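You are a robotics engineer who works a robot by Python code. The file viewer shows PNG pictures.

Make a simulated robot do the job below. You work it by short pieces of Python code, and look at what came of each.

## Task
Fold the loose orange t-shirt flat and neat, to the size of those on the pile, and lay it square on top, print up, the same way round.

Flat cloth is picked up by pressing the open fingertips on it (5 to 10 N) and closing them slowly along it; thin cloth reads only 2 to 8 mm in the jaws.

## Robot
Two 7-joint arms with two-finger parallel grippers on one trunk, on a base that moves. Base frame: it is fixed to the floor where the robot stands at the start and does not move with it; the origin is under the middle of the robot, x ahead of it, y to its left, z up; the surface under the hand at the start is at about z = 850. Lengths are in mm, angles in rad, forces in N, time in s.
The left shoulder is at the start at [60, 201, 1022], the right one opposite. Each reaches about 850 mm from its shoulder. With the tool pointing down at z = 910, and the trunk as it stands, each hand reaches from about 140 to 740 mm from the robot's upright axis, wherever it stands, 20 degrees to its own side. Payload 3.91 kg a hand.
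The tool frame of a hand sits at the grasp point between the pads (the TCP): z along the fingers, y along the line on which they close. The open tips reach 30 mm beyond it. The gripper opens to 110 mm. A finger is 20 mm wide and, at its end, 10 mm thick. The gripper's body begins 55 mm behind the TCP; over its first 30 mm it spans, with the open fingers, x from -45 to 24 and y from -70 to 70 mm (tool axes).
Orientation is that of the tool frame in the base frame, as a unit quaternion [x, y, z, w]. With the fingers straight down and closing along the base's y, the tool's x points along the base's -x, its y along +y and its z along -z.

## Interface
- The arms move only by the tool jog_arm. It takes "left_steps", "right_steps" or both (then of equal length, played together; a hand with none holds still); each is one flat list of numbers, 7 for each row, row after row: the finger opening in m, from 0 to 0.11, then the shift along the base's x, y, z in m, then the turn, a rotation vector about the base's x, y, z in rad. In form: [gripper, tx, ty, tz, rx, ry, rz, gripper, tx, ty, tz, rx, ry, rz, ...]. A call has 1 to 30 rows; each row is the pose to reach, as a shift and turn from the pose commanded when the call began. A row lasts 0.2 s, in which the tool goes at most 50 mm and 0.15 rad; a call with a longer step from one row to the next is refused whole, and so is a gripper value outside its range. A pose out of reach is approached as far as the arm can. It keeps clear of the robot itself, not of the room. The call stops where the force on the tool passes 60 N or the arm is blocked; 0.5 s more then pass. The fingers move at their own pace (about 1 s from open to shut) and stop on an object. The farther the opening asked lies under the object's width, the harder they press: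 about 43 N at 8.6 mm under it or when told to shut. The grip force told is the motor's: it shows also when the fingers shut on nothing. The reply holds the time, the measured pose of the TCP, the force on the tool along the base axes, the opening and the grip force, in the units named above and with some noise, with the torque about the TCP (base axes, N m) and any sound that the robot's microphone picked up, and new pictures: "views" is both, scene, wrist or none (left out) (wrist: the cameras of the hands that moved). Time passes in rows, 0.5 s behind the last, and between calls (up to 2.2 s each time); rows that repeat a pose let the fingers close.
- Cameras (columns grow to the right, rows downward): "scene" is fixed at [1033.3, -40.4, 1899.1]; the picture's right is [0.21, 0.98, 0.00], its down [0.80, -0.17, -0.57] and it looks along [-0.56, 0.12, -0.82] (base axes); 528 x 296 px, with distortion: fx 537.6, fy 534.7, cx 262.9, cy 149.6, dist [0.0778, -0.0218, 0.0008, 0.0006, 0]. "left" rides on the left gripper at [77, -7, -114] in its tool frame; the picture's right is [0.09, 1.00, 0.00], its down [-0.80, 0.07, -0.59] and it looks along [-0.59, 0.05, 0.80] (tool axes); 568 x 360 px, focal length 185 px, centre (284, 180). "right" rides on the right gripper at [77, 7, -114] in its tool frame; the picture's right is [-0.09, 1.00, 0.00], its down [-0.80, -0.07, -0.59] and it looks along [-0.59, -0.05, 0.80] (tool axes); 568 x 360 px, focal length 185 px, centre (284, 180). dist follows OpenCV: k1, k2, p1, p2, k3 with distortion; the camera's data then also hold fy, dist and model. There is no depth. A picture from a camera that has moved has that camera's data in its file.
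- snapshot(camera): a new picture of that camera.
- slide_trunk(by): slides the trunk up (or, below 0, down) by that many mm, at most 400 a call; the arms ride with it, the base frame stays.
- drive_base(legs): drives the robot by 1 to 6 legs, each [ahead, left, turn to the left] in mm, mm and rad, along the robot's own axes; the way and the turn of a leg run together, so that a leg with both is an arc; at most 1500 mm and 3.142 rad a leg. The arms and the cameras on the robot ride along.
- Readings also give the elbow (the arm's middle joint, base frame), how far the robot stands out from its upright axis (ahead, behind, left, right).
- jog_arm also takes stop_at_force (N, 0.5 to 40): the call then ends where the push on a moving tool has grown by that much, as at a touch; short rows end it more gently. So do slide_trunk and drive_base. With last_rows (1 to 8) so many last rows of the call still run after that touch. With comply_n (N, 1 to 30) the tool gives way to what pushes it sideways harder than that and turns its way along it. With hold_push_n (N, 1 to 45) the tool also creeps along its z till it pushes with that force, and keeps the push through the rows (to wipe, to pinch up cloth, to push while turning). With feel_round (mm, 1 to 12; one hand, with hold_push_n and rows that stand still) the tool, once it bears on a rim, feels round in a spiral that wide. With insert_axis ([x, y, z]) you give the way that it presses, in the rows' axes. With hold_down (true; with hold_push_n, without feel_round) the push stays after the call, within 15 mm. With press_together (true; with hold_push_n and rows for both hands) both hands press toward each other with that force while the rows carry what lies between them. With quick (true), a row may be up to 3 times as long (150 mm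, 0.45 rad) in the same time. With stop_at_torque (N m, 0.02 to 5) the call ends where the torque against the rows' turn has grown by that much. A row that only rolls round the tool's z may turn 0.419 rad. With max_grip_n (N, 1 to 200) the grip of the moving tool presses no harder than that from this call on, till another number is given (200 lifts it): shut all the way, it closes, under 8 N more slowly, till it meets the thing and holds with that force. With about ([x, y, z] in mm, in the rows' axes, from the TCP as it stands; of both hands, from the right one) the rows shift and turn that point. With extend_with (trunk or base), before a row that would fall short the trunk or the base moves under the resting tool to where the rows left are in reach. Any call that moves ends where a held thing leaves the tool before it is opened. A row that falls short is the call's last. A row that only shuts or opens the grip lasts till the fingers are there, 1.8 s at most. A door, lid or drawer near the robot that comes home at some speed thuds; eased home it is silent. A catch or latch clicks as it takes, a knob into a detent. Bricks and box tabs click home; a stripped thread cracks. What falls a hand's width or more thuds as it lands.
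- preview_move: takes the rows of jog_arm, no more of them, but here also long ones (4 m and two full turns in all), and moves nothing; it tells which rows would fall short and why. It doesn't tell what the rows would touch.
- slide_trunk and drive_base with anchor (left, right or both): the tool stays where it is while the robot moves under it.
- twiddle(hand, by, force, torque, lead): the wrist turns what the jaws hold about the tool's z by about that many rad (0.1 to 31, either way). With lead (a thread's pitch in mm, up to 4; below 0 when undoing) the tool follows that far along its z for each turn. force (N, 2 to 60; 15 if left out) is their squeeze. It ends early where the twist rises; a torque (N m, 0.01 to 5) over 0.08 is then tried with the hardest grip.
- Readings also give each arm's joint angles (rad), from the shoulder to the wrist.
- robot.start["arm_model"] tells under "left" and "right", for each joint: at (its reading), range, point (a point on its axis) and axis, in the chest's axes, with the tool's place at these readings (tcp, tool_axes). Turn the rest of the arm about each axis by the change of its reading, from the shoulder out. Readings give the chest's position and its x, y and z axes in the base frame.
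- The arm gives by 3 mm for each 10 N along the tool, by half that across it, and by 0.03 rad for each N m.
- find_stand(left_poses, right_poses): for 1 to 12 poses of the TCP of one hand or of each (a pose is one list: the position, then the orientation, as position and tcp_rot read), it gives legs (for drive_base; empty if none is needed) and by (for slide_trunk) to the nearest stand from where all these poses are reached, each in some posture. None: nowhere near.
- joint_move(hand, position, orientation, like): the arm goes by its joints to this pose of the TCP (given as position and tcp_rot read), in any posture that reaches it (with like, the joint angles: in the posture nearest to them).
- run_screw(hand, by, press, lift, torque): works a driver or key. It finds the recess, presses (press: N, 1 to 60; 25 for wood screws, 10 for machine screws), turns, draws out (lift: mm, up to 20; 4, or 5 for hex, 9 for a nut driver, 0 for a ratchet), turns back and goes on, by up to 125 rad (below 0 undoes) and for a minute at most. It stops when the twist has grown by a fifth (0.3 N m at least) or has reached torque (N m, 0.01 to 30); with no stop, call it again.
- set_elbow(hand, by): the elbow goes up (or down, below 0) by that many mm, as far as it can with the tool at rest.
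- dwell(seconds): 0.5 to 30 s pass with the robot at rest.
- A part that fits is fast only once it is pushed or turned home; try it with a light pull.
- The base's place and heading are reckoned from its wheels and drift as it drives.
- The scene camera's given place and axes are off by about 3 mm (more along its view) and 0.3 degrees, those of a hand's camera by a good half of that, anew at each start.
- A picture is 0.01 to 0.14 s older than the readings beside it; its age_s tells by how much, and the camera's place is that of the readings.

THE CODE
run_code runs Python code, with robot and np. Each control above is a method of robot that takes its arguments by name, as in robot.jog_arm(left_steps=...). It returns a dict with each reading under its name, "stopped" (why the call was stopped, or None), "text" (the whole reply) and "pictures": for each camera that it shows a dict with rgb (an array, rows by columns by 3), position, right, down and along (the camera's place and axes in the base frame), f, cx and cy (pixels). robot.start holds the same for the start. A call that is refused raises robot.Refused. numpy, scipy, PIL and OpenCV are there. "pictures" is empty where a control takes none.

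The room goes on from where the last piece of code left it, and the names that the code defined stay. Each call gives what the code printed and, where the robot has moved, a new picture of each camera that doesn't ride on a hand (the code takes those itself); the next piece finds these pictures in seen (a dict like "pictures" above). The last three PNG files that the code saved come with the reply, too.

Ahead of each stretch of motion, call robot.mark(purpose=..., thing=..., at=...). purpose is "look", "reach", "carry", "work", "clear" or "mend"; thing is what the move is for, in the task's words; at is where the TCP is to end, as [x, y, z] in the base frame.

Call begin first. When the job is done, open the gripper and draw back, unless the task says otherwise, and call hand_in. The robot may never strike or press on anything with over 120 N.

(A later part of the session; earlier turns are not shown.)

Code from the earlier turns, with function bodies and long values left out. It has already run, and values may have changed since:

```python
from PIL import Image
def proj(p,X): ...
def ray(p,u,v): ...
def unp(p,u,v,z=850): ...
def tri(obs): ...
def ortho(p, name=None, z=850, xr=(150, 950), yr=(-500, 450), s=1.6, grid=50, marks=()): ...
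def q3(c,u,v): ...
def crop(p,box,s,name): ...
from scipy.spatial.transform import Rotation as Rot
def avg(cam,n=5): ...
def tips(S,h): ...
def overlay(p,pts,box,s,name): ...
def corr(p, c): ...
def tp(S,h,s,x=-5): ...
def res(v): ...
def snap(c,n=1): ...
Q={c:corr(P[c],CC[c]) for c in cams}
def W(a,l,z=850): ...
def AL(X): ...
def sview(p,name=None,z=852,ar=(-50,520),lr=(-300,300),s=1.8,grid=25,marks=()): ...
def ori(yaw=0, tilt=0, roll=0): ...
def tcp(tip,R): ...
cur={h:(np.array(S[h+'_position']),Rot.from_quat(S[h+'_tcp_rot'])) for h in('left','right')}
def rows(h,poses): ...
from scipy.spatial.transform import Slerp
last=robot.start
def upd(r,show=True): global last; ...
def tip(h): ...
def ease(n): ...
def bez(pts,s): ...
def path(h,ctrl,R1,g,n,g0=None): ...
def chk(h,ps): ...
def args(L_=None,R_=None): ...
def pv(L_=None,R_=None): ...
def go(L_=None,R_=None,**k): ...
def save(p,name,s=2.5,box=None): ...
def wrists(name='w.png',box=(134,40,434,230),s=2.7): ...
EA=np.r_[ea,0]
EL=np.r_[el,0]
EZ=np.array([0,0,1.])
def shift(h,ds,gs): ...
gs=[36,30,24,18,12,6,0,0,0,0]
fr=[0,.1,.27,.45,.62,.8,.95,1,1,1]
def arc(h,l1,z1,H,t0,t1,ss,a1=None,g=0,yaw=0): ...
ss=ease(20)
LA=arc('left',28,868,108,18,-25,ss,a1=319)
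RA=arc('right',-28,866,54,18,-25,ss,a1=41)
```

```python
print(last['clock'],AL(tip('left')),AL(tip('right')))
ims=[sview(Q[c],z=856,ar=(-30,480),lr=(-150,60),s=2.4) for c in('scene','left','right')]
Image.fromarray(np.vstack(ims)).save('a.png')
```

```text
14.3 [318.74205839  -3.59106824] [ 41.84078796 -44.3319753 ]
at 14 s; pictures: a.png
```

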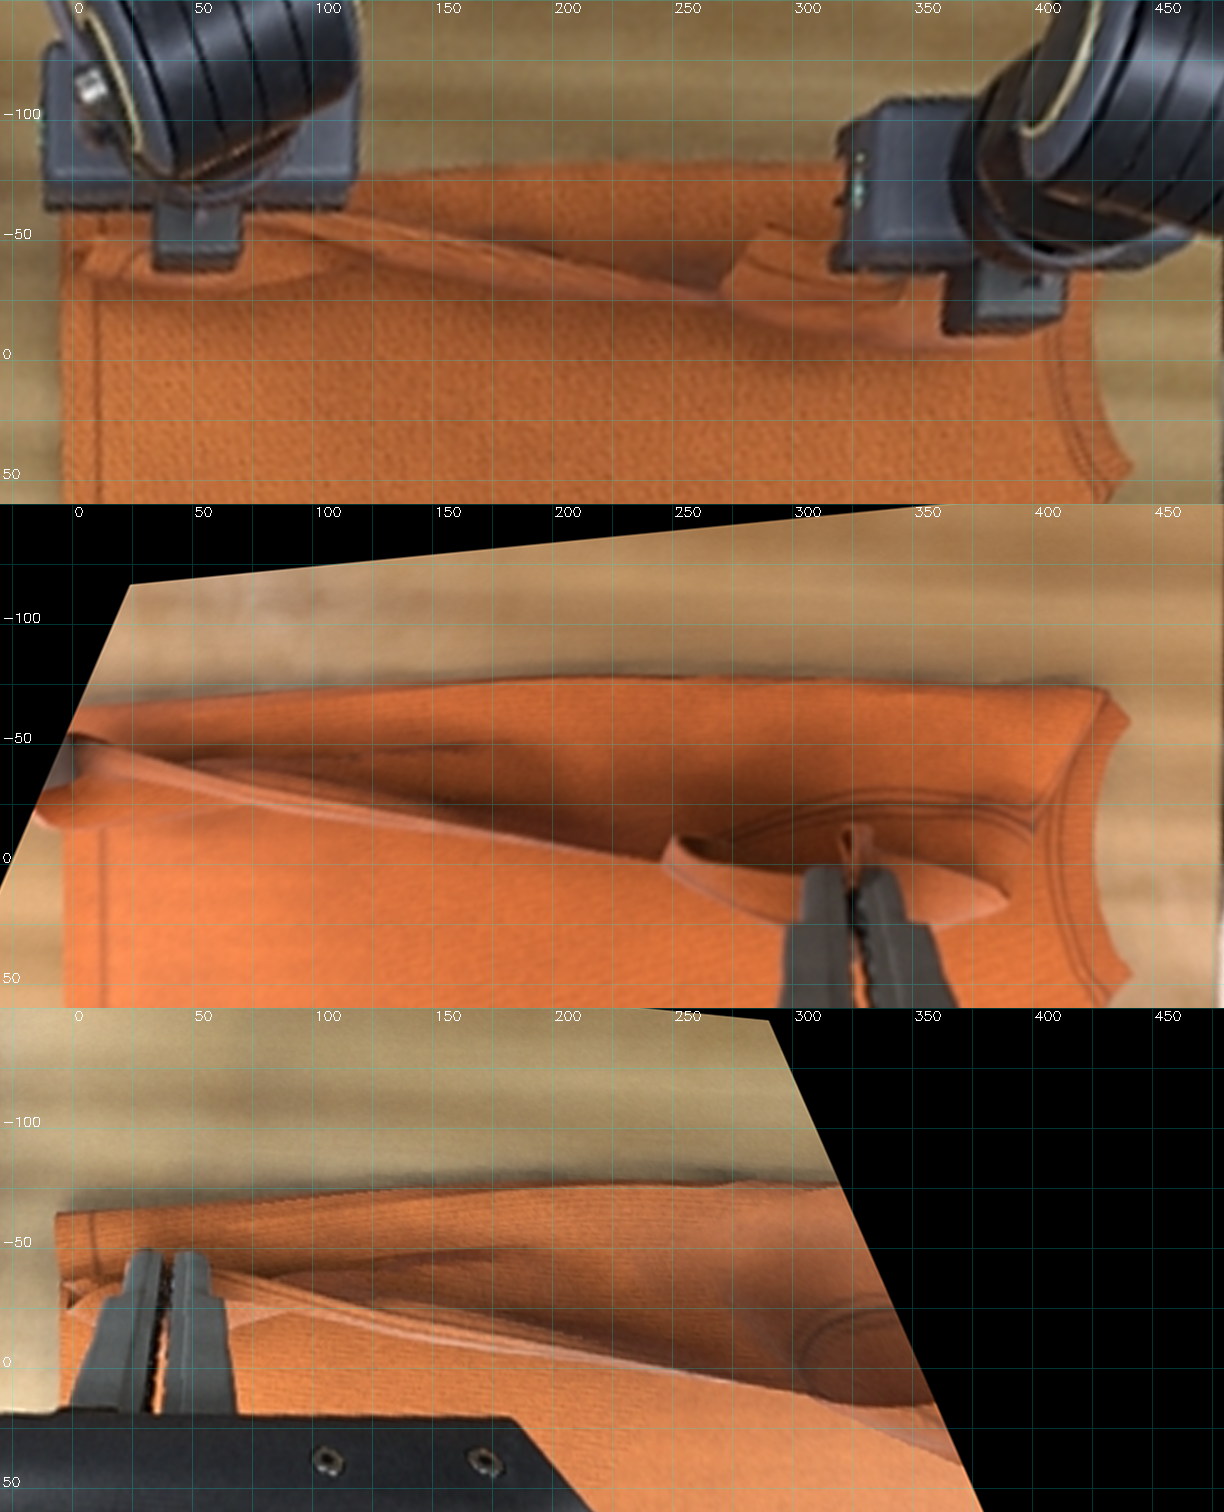

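```python
def lz(h,ctrl,t1,n,g=0,a1=None,yaw=0):
    a=AL(tip(h))[0] if a1 is None else a1
    return path(h,[W(a,l,z) for l,z in ctrl],ori(yaw,t1),g,n)
LA=lz('left',[(-50,985),(-104,966)],-25,8,a1=318); RA=lz('right',[(-68,918),(-98,903)],-25,8,a1=41)
pv(LA,RA)
for t in(-35,-45):
    R=ori(0,t); pv([(0,tcp(W(318,-10,868),R),R)],[(0,tcp(W(41,-66,866),R),R)])
robot.mark(purpose='mend',thing='roll the near fold of the t-shirt out to its line',at=[float(x) for x in LA[-1][1]])
r=go(LA,RA)
def look3(name='a.png',z=856,ar=(-30,480),lr=(-150,60),s=2.4,cs=('scene','left','right')):
    for c in cs: Q[c]=snap(c,3 if c=='scene' else 2)
    Image.fromarray(np.vstack([sview(Q[c],z=z,ar=ar,lr=lr,s=s) for c in cs])).save(name)
wrists('w.png'); look3()
```

```text
[array([17.96,  0.03]), array([8.725, 0.031])] every row is in reach
[array([71.889,  0.343]), array([37.762,  0.35 ])] every row is in reach
[array([75.506,  0.518]), array([39.946,  0.524])] left hand would fall short: row 1 (row 1: joint 6 at its end (1 is at the shoulder); short by 17.0 mm and 0.122 rad; no clear posture reaches the last pose from here; it does with the base 100.0 mm ahead and 0.0 to the left; it does with the tool turned by [0.035, -0.262, 0.0] rad about the base axes; with extend_with the robot looks for a place from which the rows are in reach)
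right hand would fall short: row 1 (row 1: joint 6 at its end (1 is at the shoulder); short by 9.0 mm and 0.105 rad; no clear posture reaches the last pose from here; it does with the base 100.0 mm ahead and 0.0 to the left; it does with the tool turned by [0.035, -0.262, 0.0] rad about the base axes; with extend_with the robot looks for a place from which the rows are in reach)
t 16.4 stopped None
  left tip [443.7 230.  965.6] AL [ 317.9 -104.1] F [-0.2, -0.4, 0.3] gap 3.1 grip 42.7
  right tip [479.6 -44.2 902.9] AL [ 41.4 -97.8] F [0.1, -0.1, 0.1] gap 2.7 grip 42.8
at 17 s; pictures: scene, w.png, a.png
```

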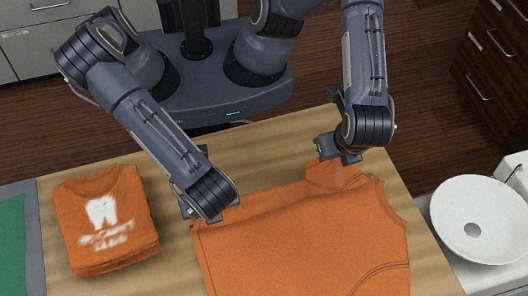

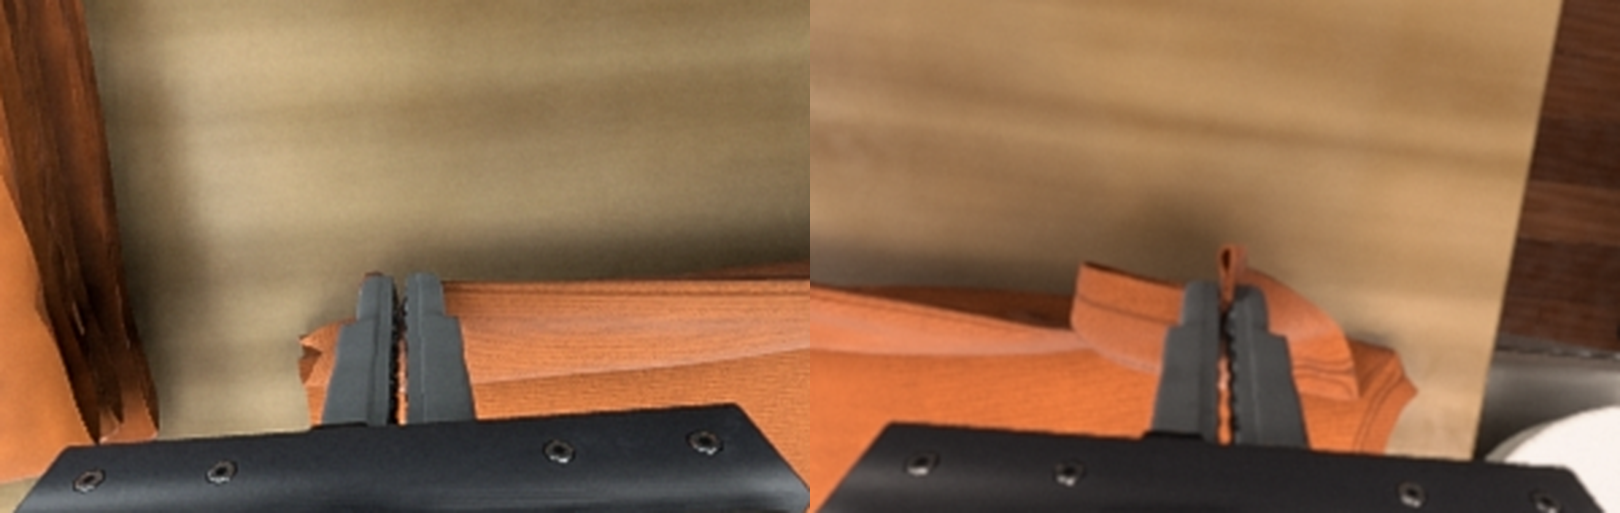

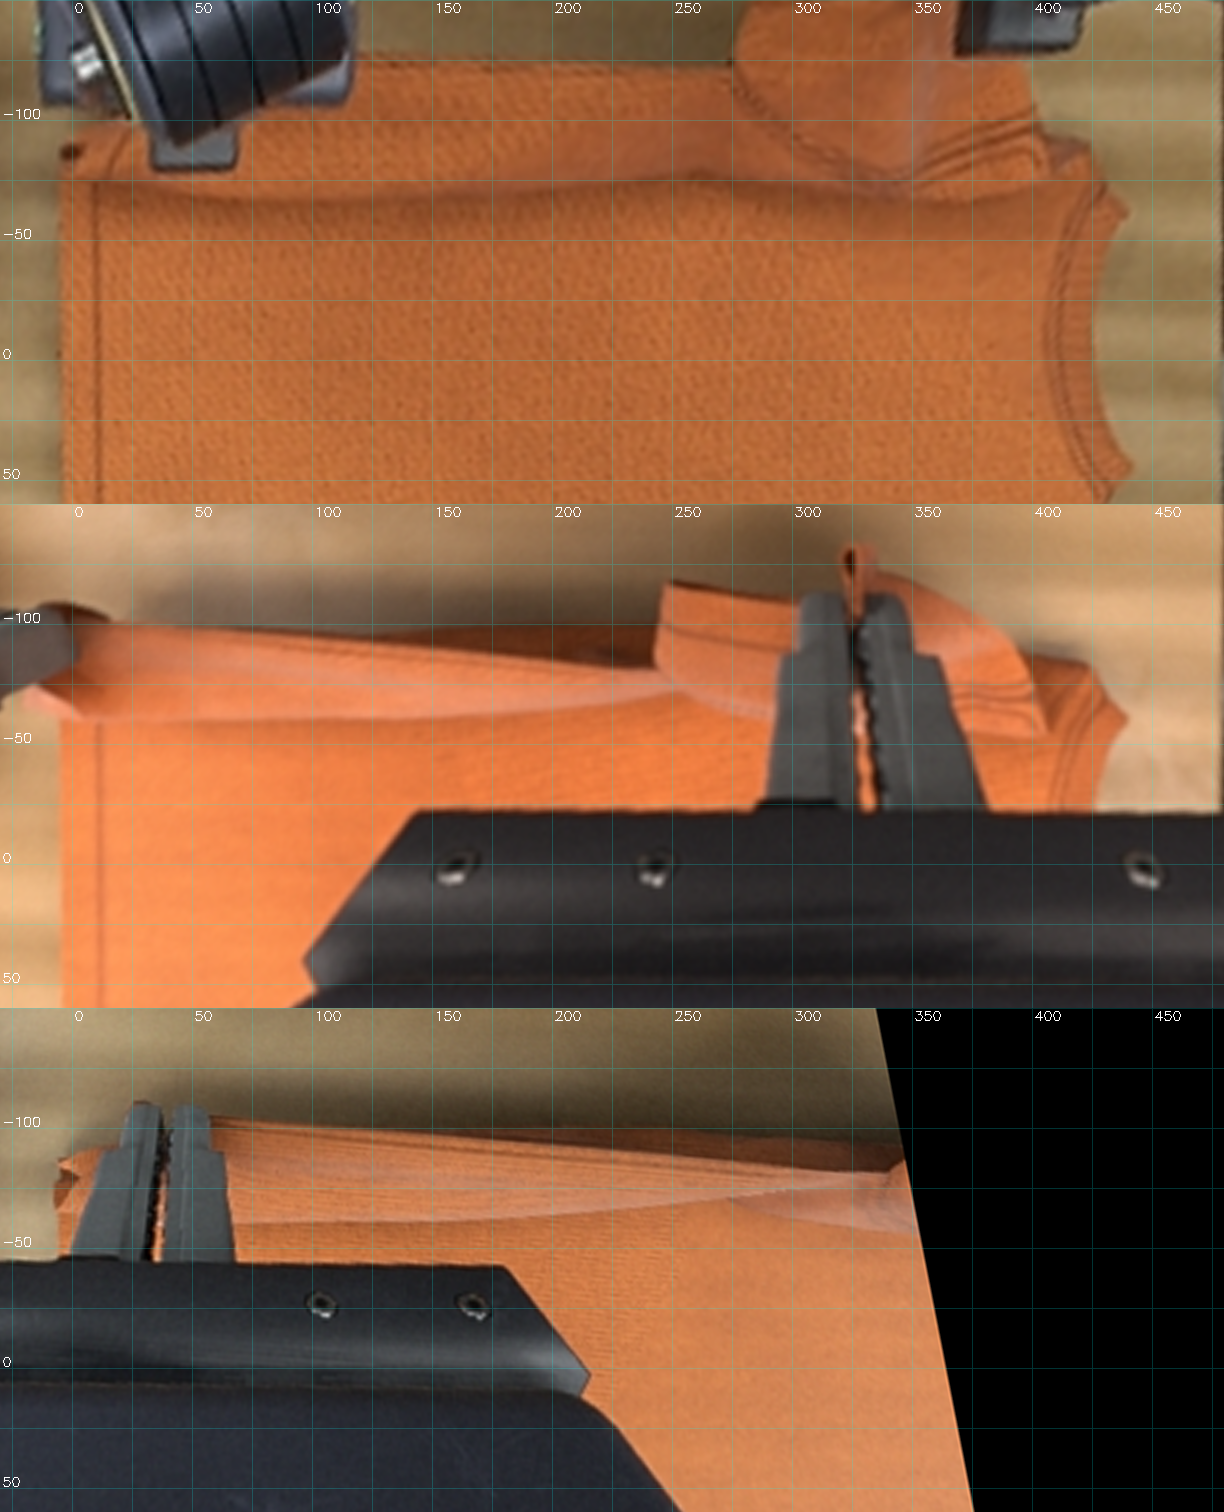

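```python
LA=lz('left',[(-50,950),(-14,890)],-34,9,a1=328); RA=lz('right',[(-78,897),(-66,876)],-34,9,a1=36)
pv(LA,RA)
robot.mark(purpose='work',thing='lay the near side of the t-shirt down',at=[float(x) for x in LA[-1][1]])
r=go(LA,RA)
wrists('w.png'); look3()
```

```text
[array([19.385,  0.025]), array([7.329, 0.024])] every row is in reach
t 18.9 stopped None
  left tip [532.5 250.2 889.7] AL [328.4 -13.7] F [-0.1, -0.5, -0.2] gap 3.1 grip 42.8
  right tip [511.5 -46.3 875.6] AL [ 35.9 -66.3] F [-0.1, 0.6, 0.3] gap 2.7 grip 43.3
at 19 s; pictures: scene, w.png, a.png
```

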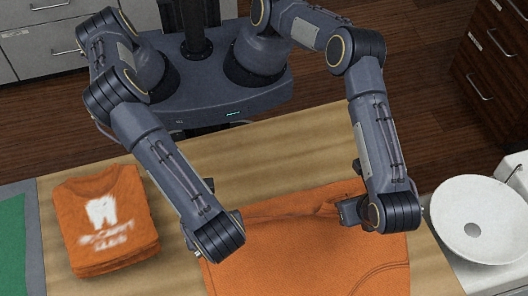

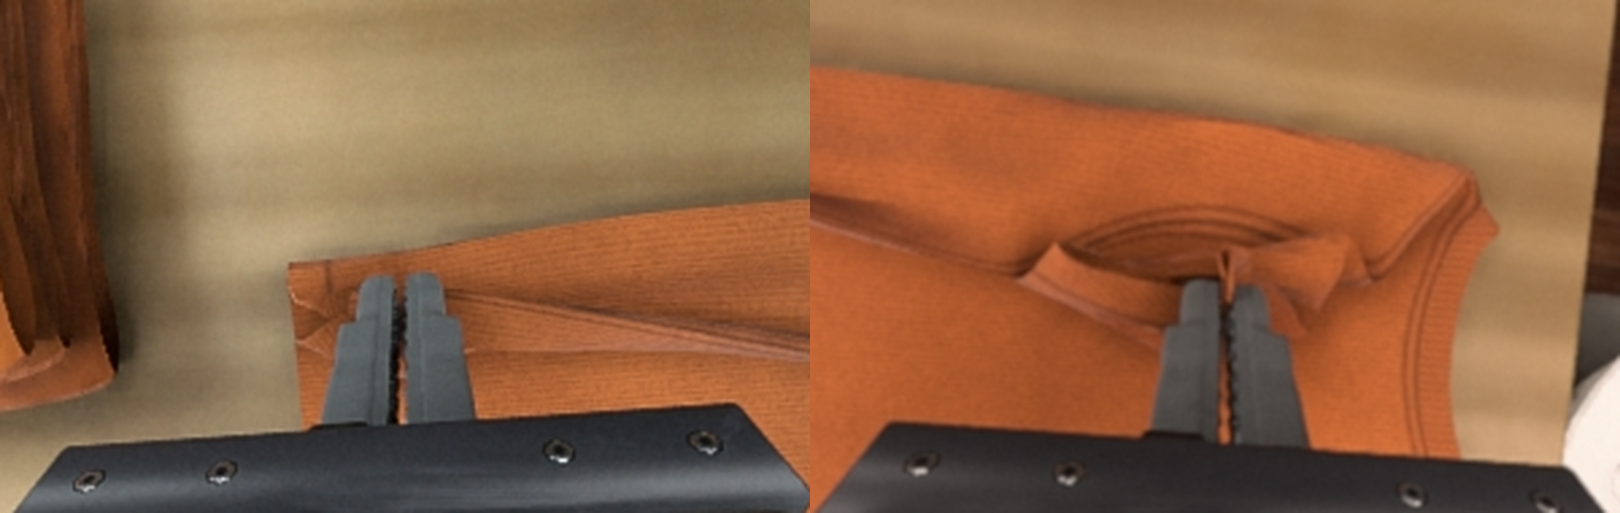

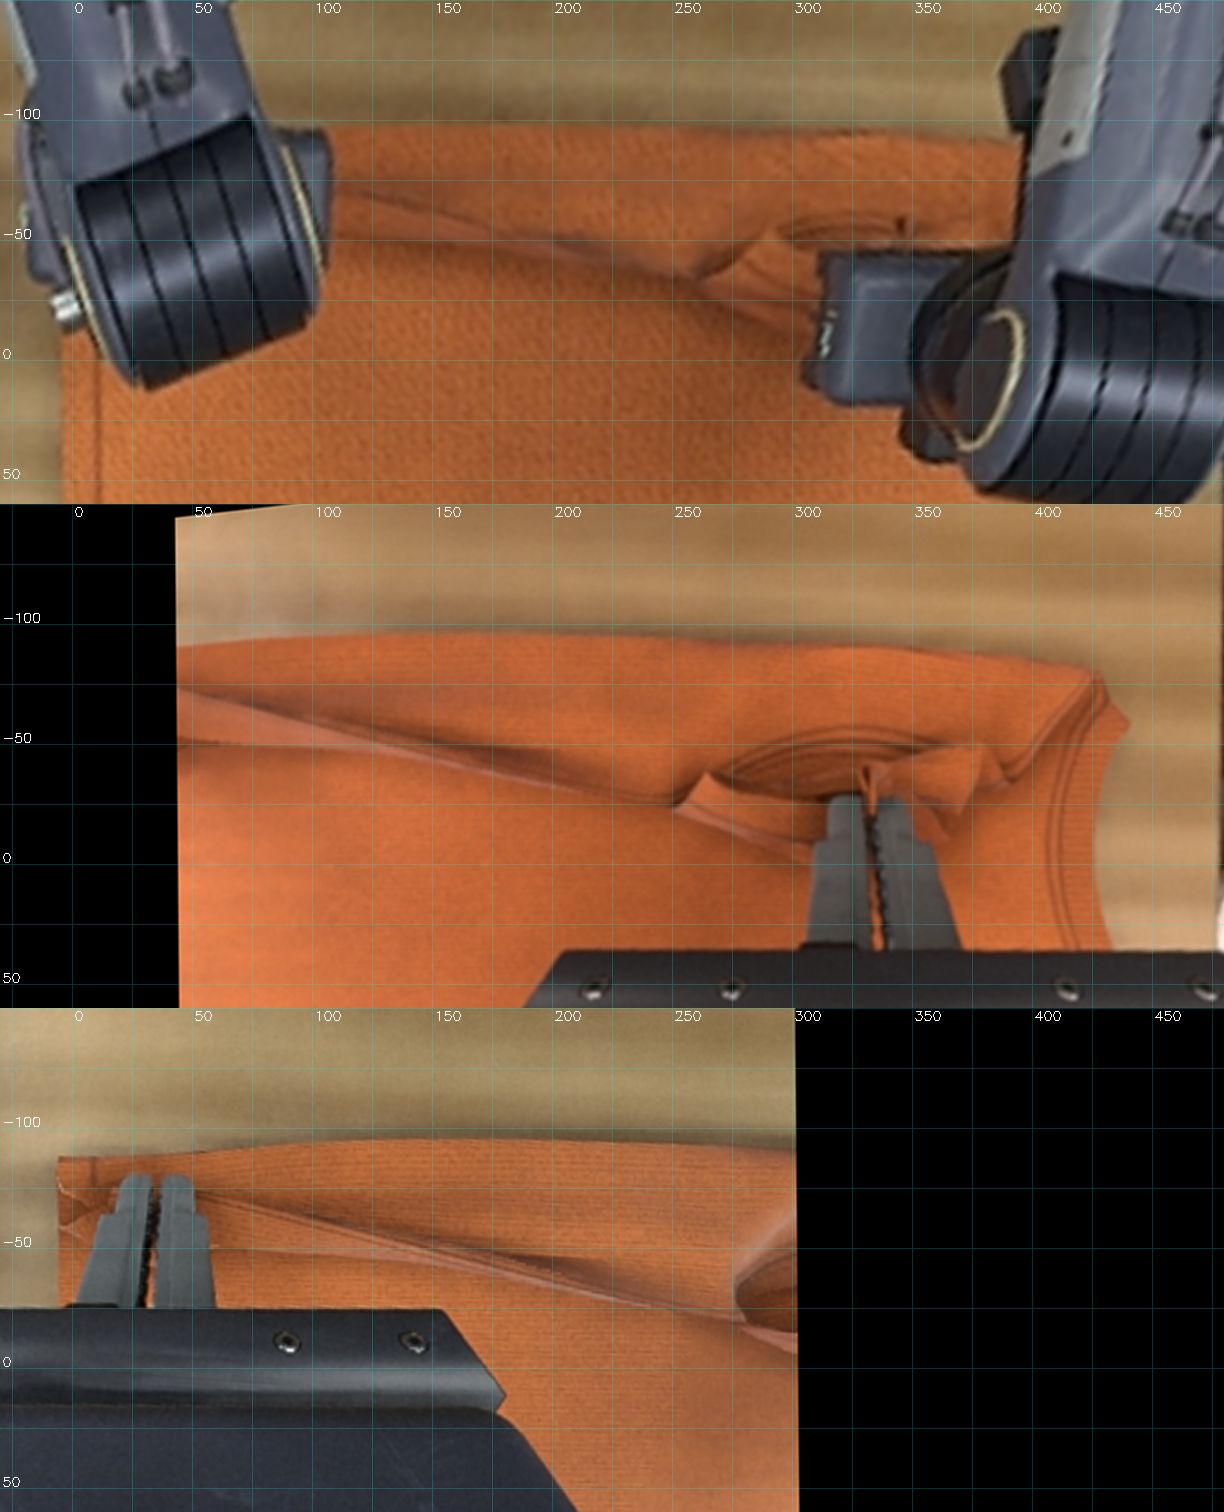

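```python
robot.mark(purpose='clear',thing='near side of the t-shirt',at=[float(x) for x in cur['left'][0]+25*EL])
gs=[20,40,42,42,42,42]
fr=[0,0,.1,.35,.7,1]
r=go(shift('left',[f*(25*EL+2*EZ) for f in fr],gs),shift('right',[f*(22*EL+1*EZ) for f in fr],gs))
wrists('w.png'); look3(lr=(-130,80))
```

```text
t 21.4 stopped None
  left tip [557.3 252.4 892.9] AL [327.9  11.3] F [-0.6, 0.0, 0.1] gap 42.8 grip 0.1
  right tip [533.6 -44.1 877.1] AL [ 35.7 -44.1] F [-0.2, 0.0, 0.3] gap 42.5 grip 0.2
at 21 s; pictures: scene, w.png, a.png
```

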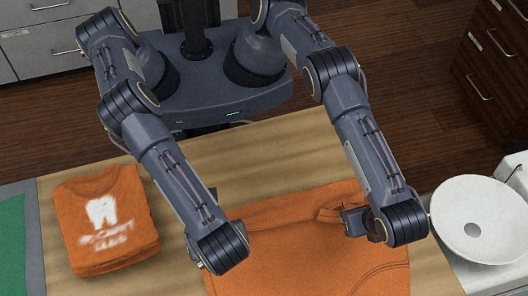

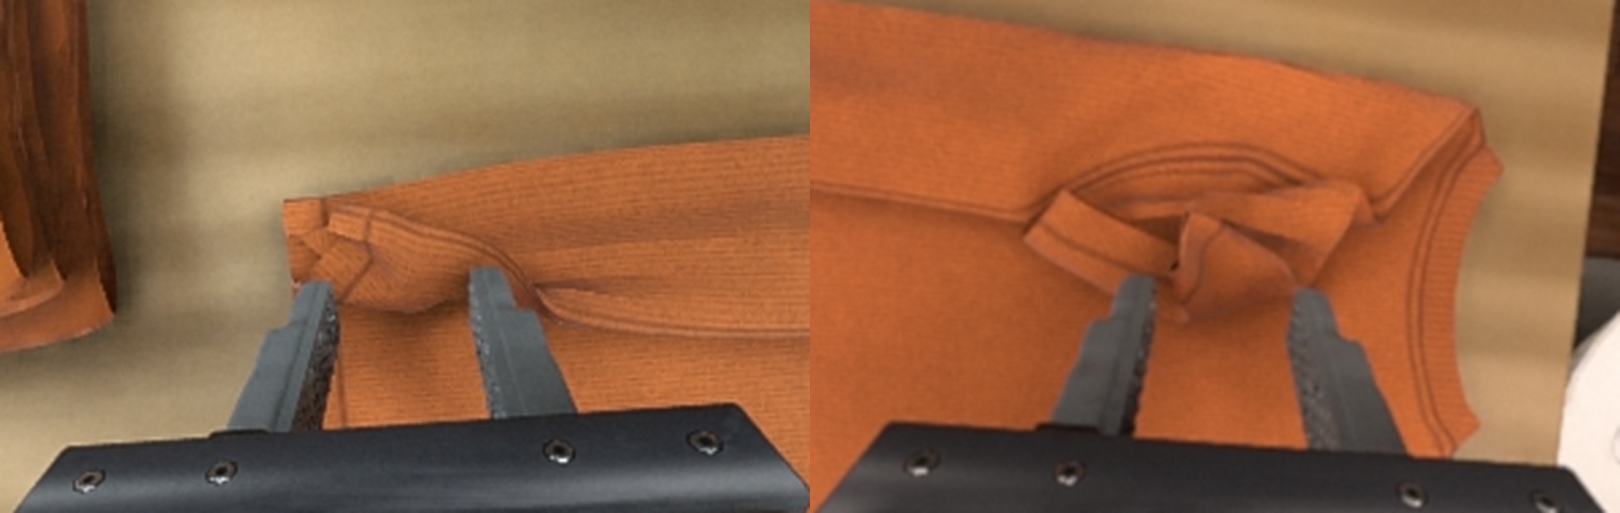

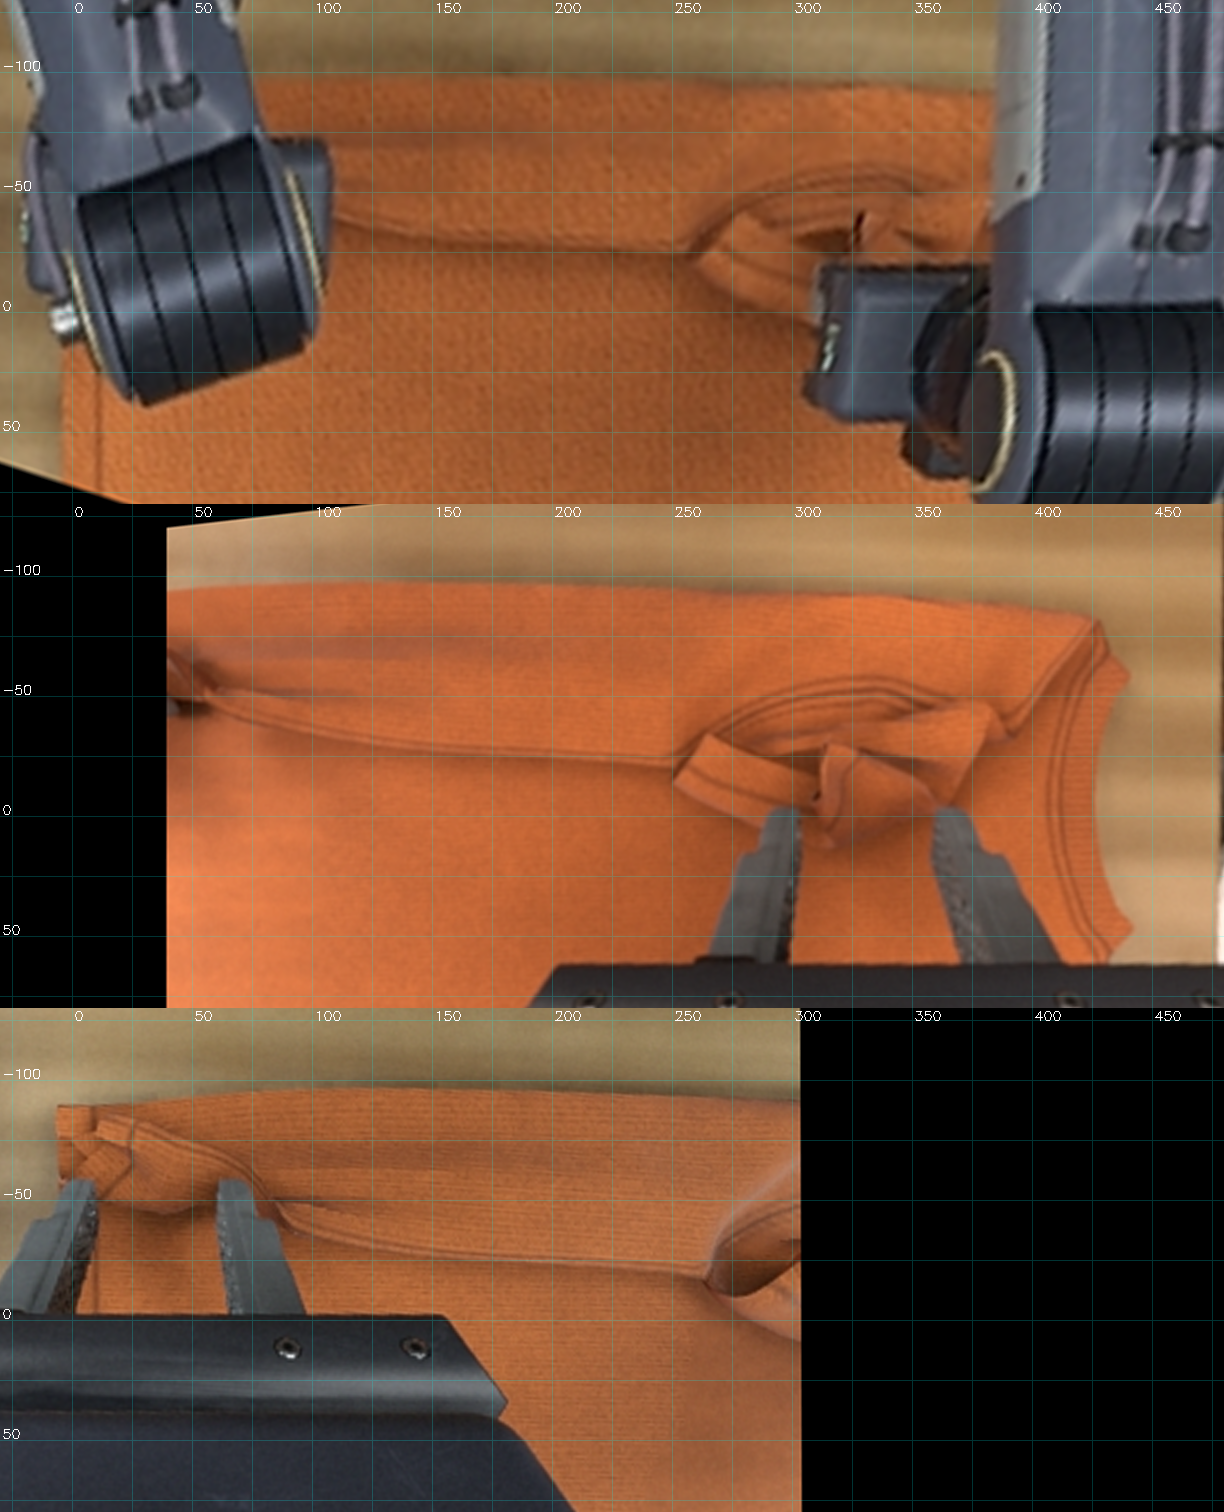

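```python
Q['left']=snap('left',5);Q['right']=snap('right',5);Q['scene']=snap('scene',6)
save(Q['right'],'a.png',9,(220,90,380,190)); save(Q['left'],'b.png',7,(190,70,400,200)); save(Q['scene'],'c.png',6,(180,160,420,280))
```

```text
at 21 s; pictures: a.png, b.png, c.png
```

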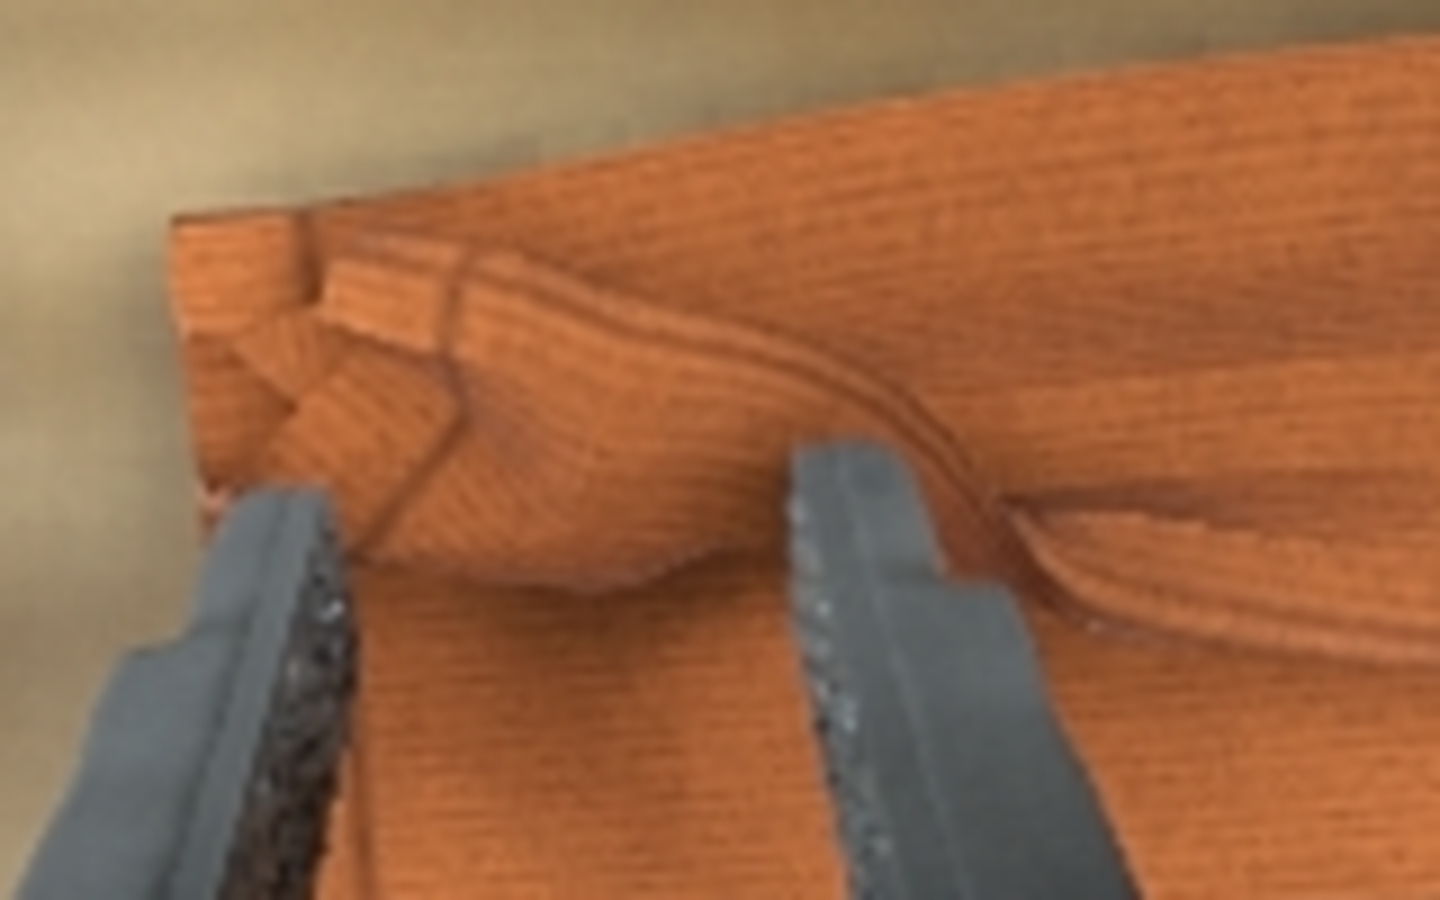

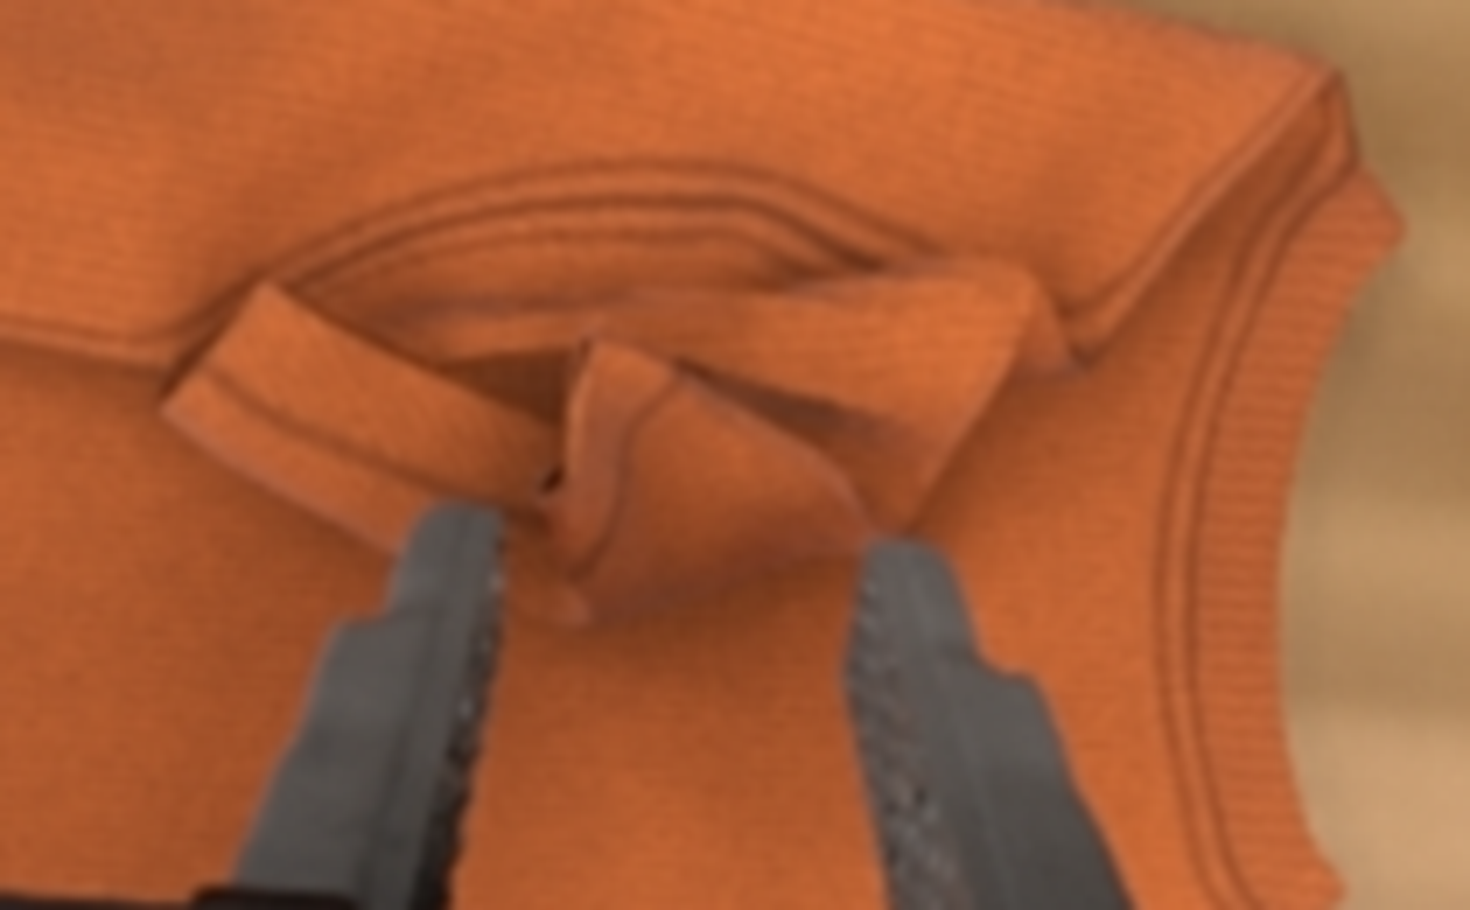

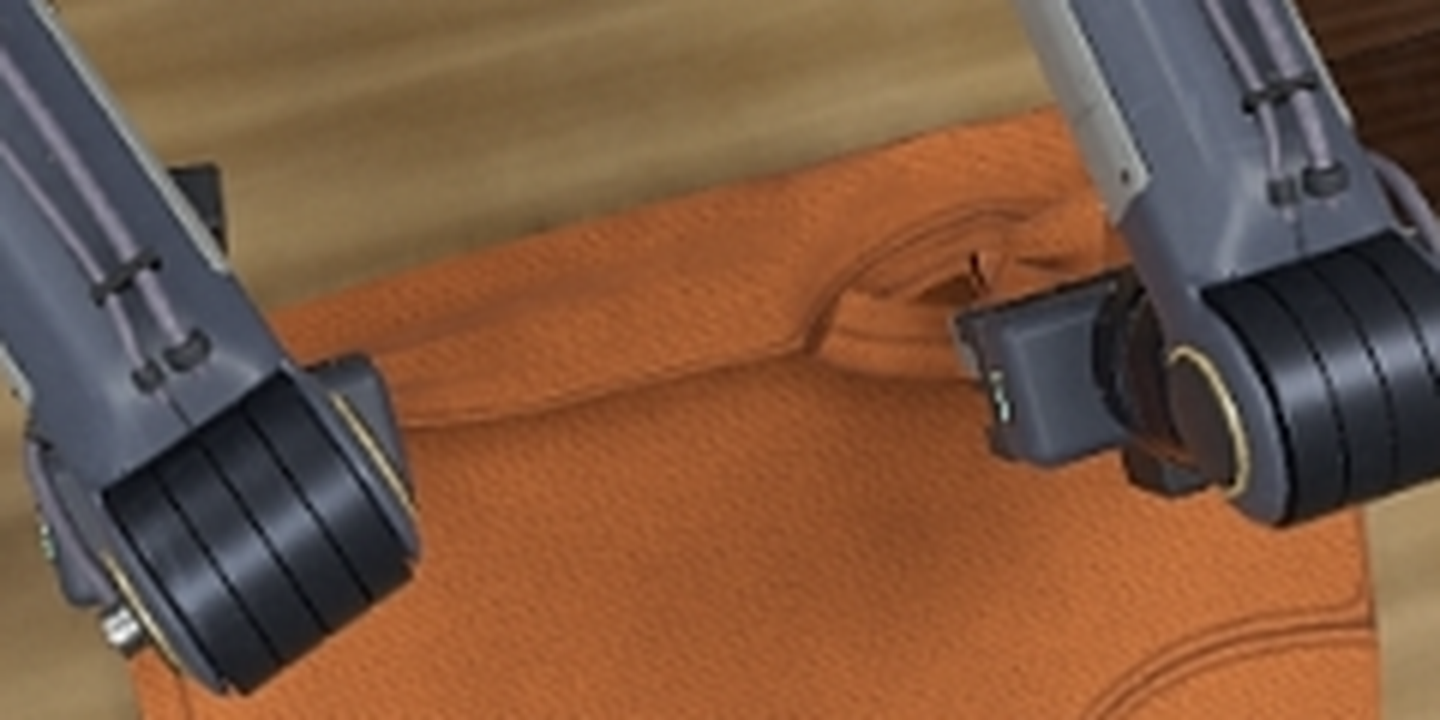

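```python
Qo=dict(Q)
LA=path('left',[W(332,-25,905),W(334,-58,884)],ori(0,12),20,8); RA=path('right',[W(32,-65,895),W(30,-82,880)],ori(0,12),16,8)
pv(LA,RA)
robot.mark(purpose='mend',thing='smooth the curled sleeve and hem corner of the t-shirt',at=[float(x) for x in LA[-1][1]])
r=go(LA,RA)
wrists('w.png'); look3(lr=(-130,80))
save(Q['scene'],'c.png',6,(180,160,420,280))
```

```text
[array([16.302,  0.139]), array([11.128,  0.139])] every row is in reach
t 23.4 stopped None
  left tip [487.5 250.7 883.2] AL [333.8 -58.3] F [0.5, -0.4, -0.2] gap 20.1 grip 0.1
  right tip [496.3 -53.4 880.1] AL [ 30.4 -82.2] F [0.4, -0.1, 0.0] gap 15.6 grip 0.0
at 23 s; pictures: scene, w.png, a.png, c.png
```

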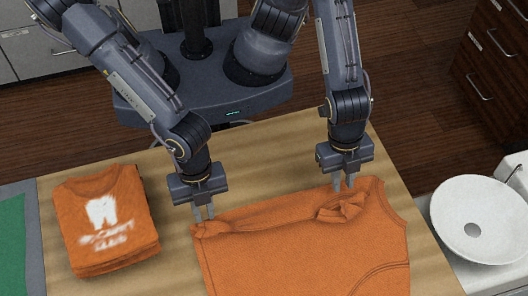

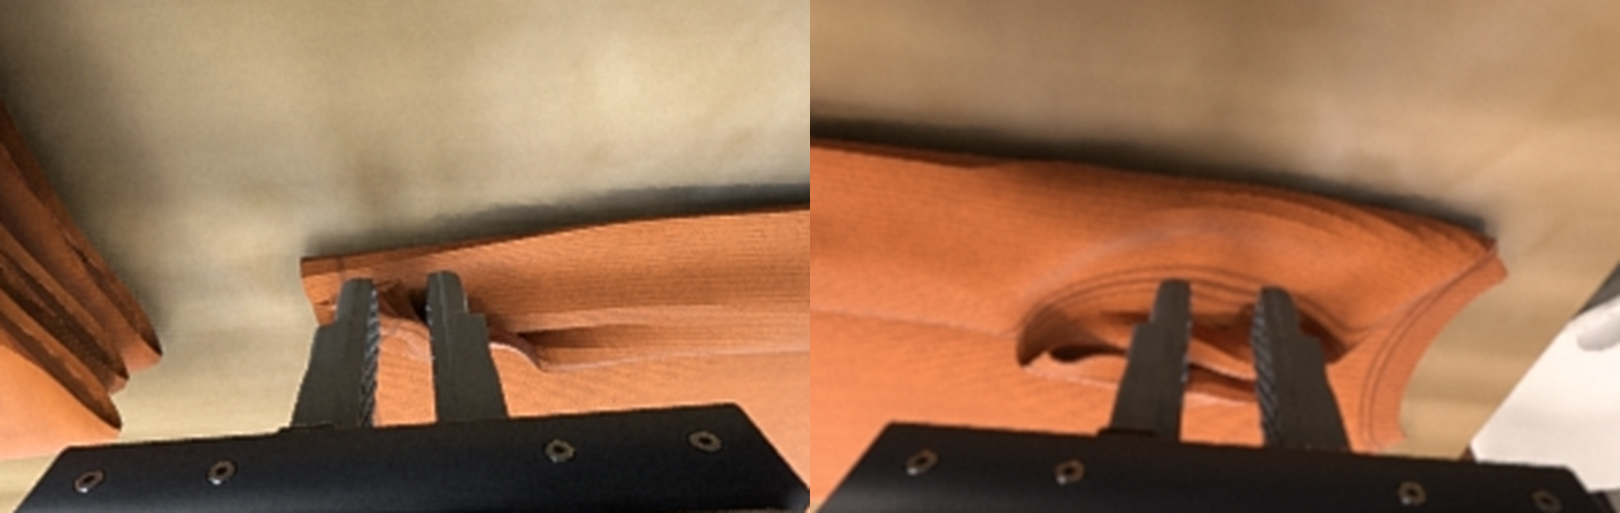

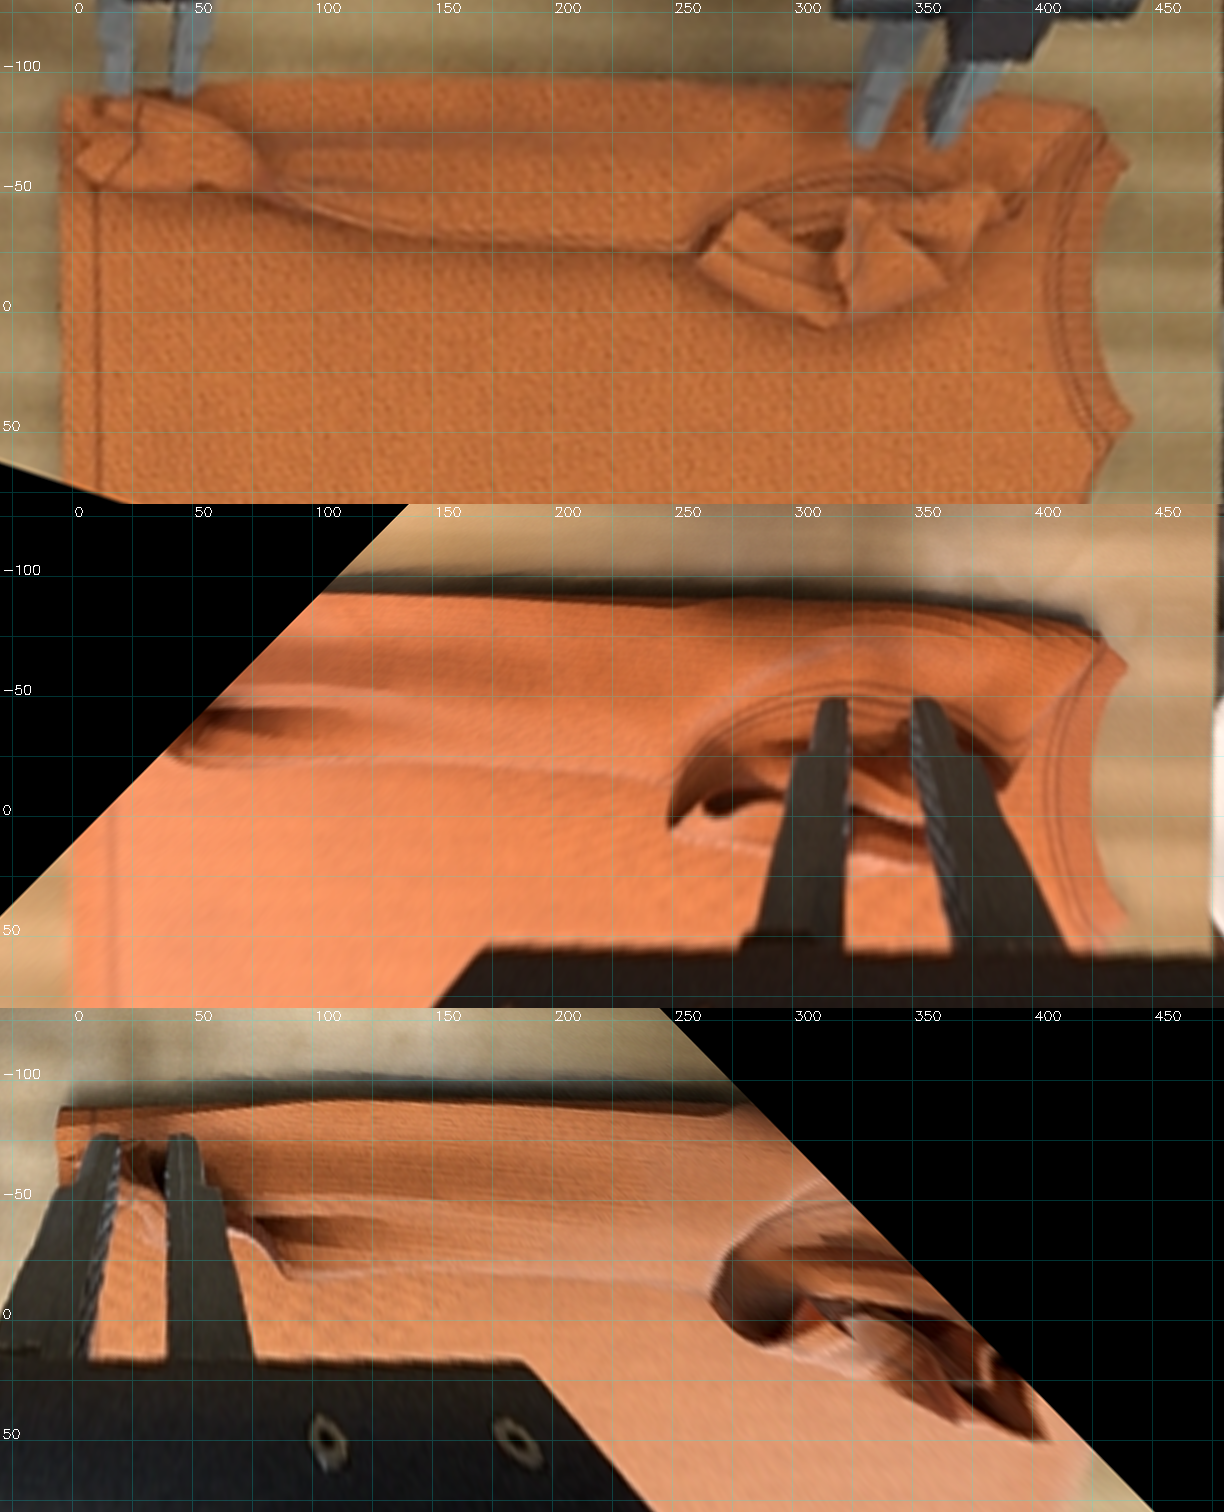

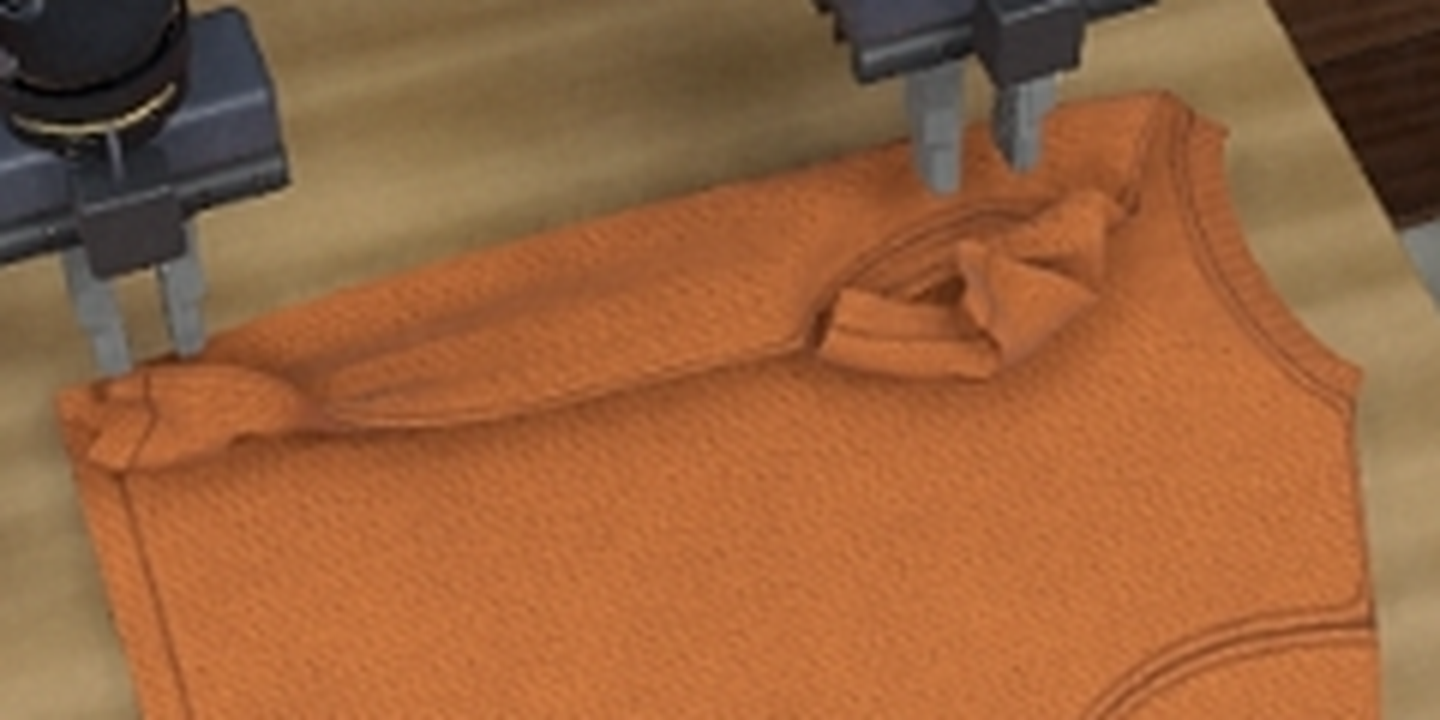

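```python
def poly(h,pts,R1,g,n,easeit=True):
    # through the points, at even pace
    pts=np.array([tip(h)]+[np.asarray(p,float) for p in pts]); d=np.r_[0,np.cumsum(np.linalg.norm(np.diff(pts,axis=0),axis=1))]
    sl=Slerp([0,1],Rot.concatenate([cur[h][1],R1])); out=[]
    for s in (ease(n) if easeit else np.arange(1,n+1)/n):
        s=min(s,1.);R=sl(s); out.append((g,tcp([np.interp(s*d[-1],d,pts[:,k]) for k in range(3)],R),R))
    return out
LA=poly('left',[W(334,-62,869),W(334,-54,864.5),W(332,12,864)],ori(0,12),20,12)
RA=poly('right',[W(30,-89,869),W(30,-82,864.5),W(27,-38,863.5)],ori(0,12),16,12)
r=go(LA,RA)
wrists('w.png'); look3(lr=(-130,80),cs=('scene',))
save(Q['scene'],'c.png',6,(180,160,420,280))
```

```text
t 26.2 stopped None
  left tip [557.9 256.9 863.2] AL [332.3  12.4] F [-0.3, -0.3, -0.2] gap 20.1 grip 0.0
  right tip [541.  -52.8 862.8] AL [ 26.3 -37.7] F [-0.2, -0.1, 1.0] gap 15.6 grip 0.5
at 26 s; pictures: scene, w.png, a.png, c.png
```

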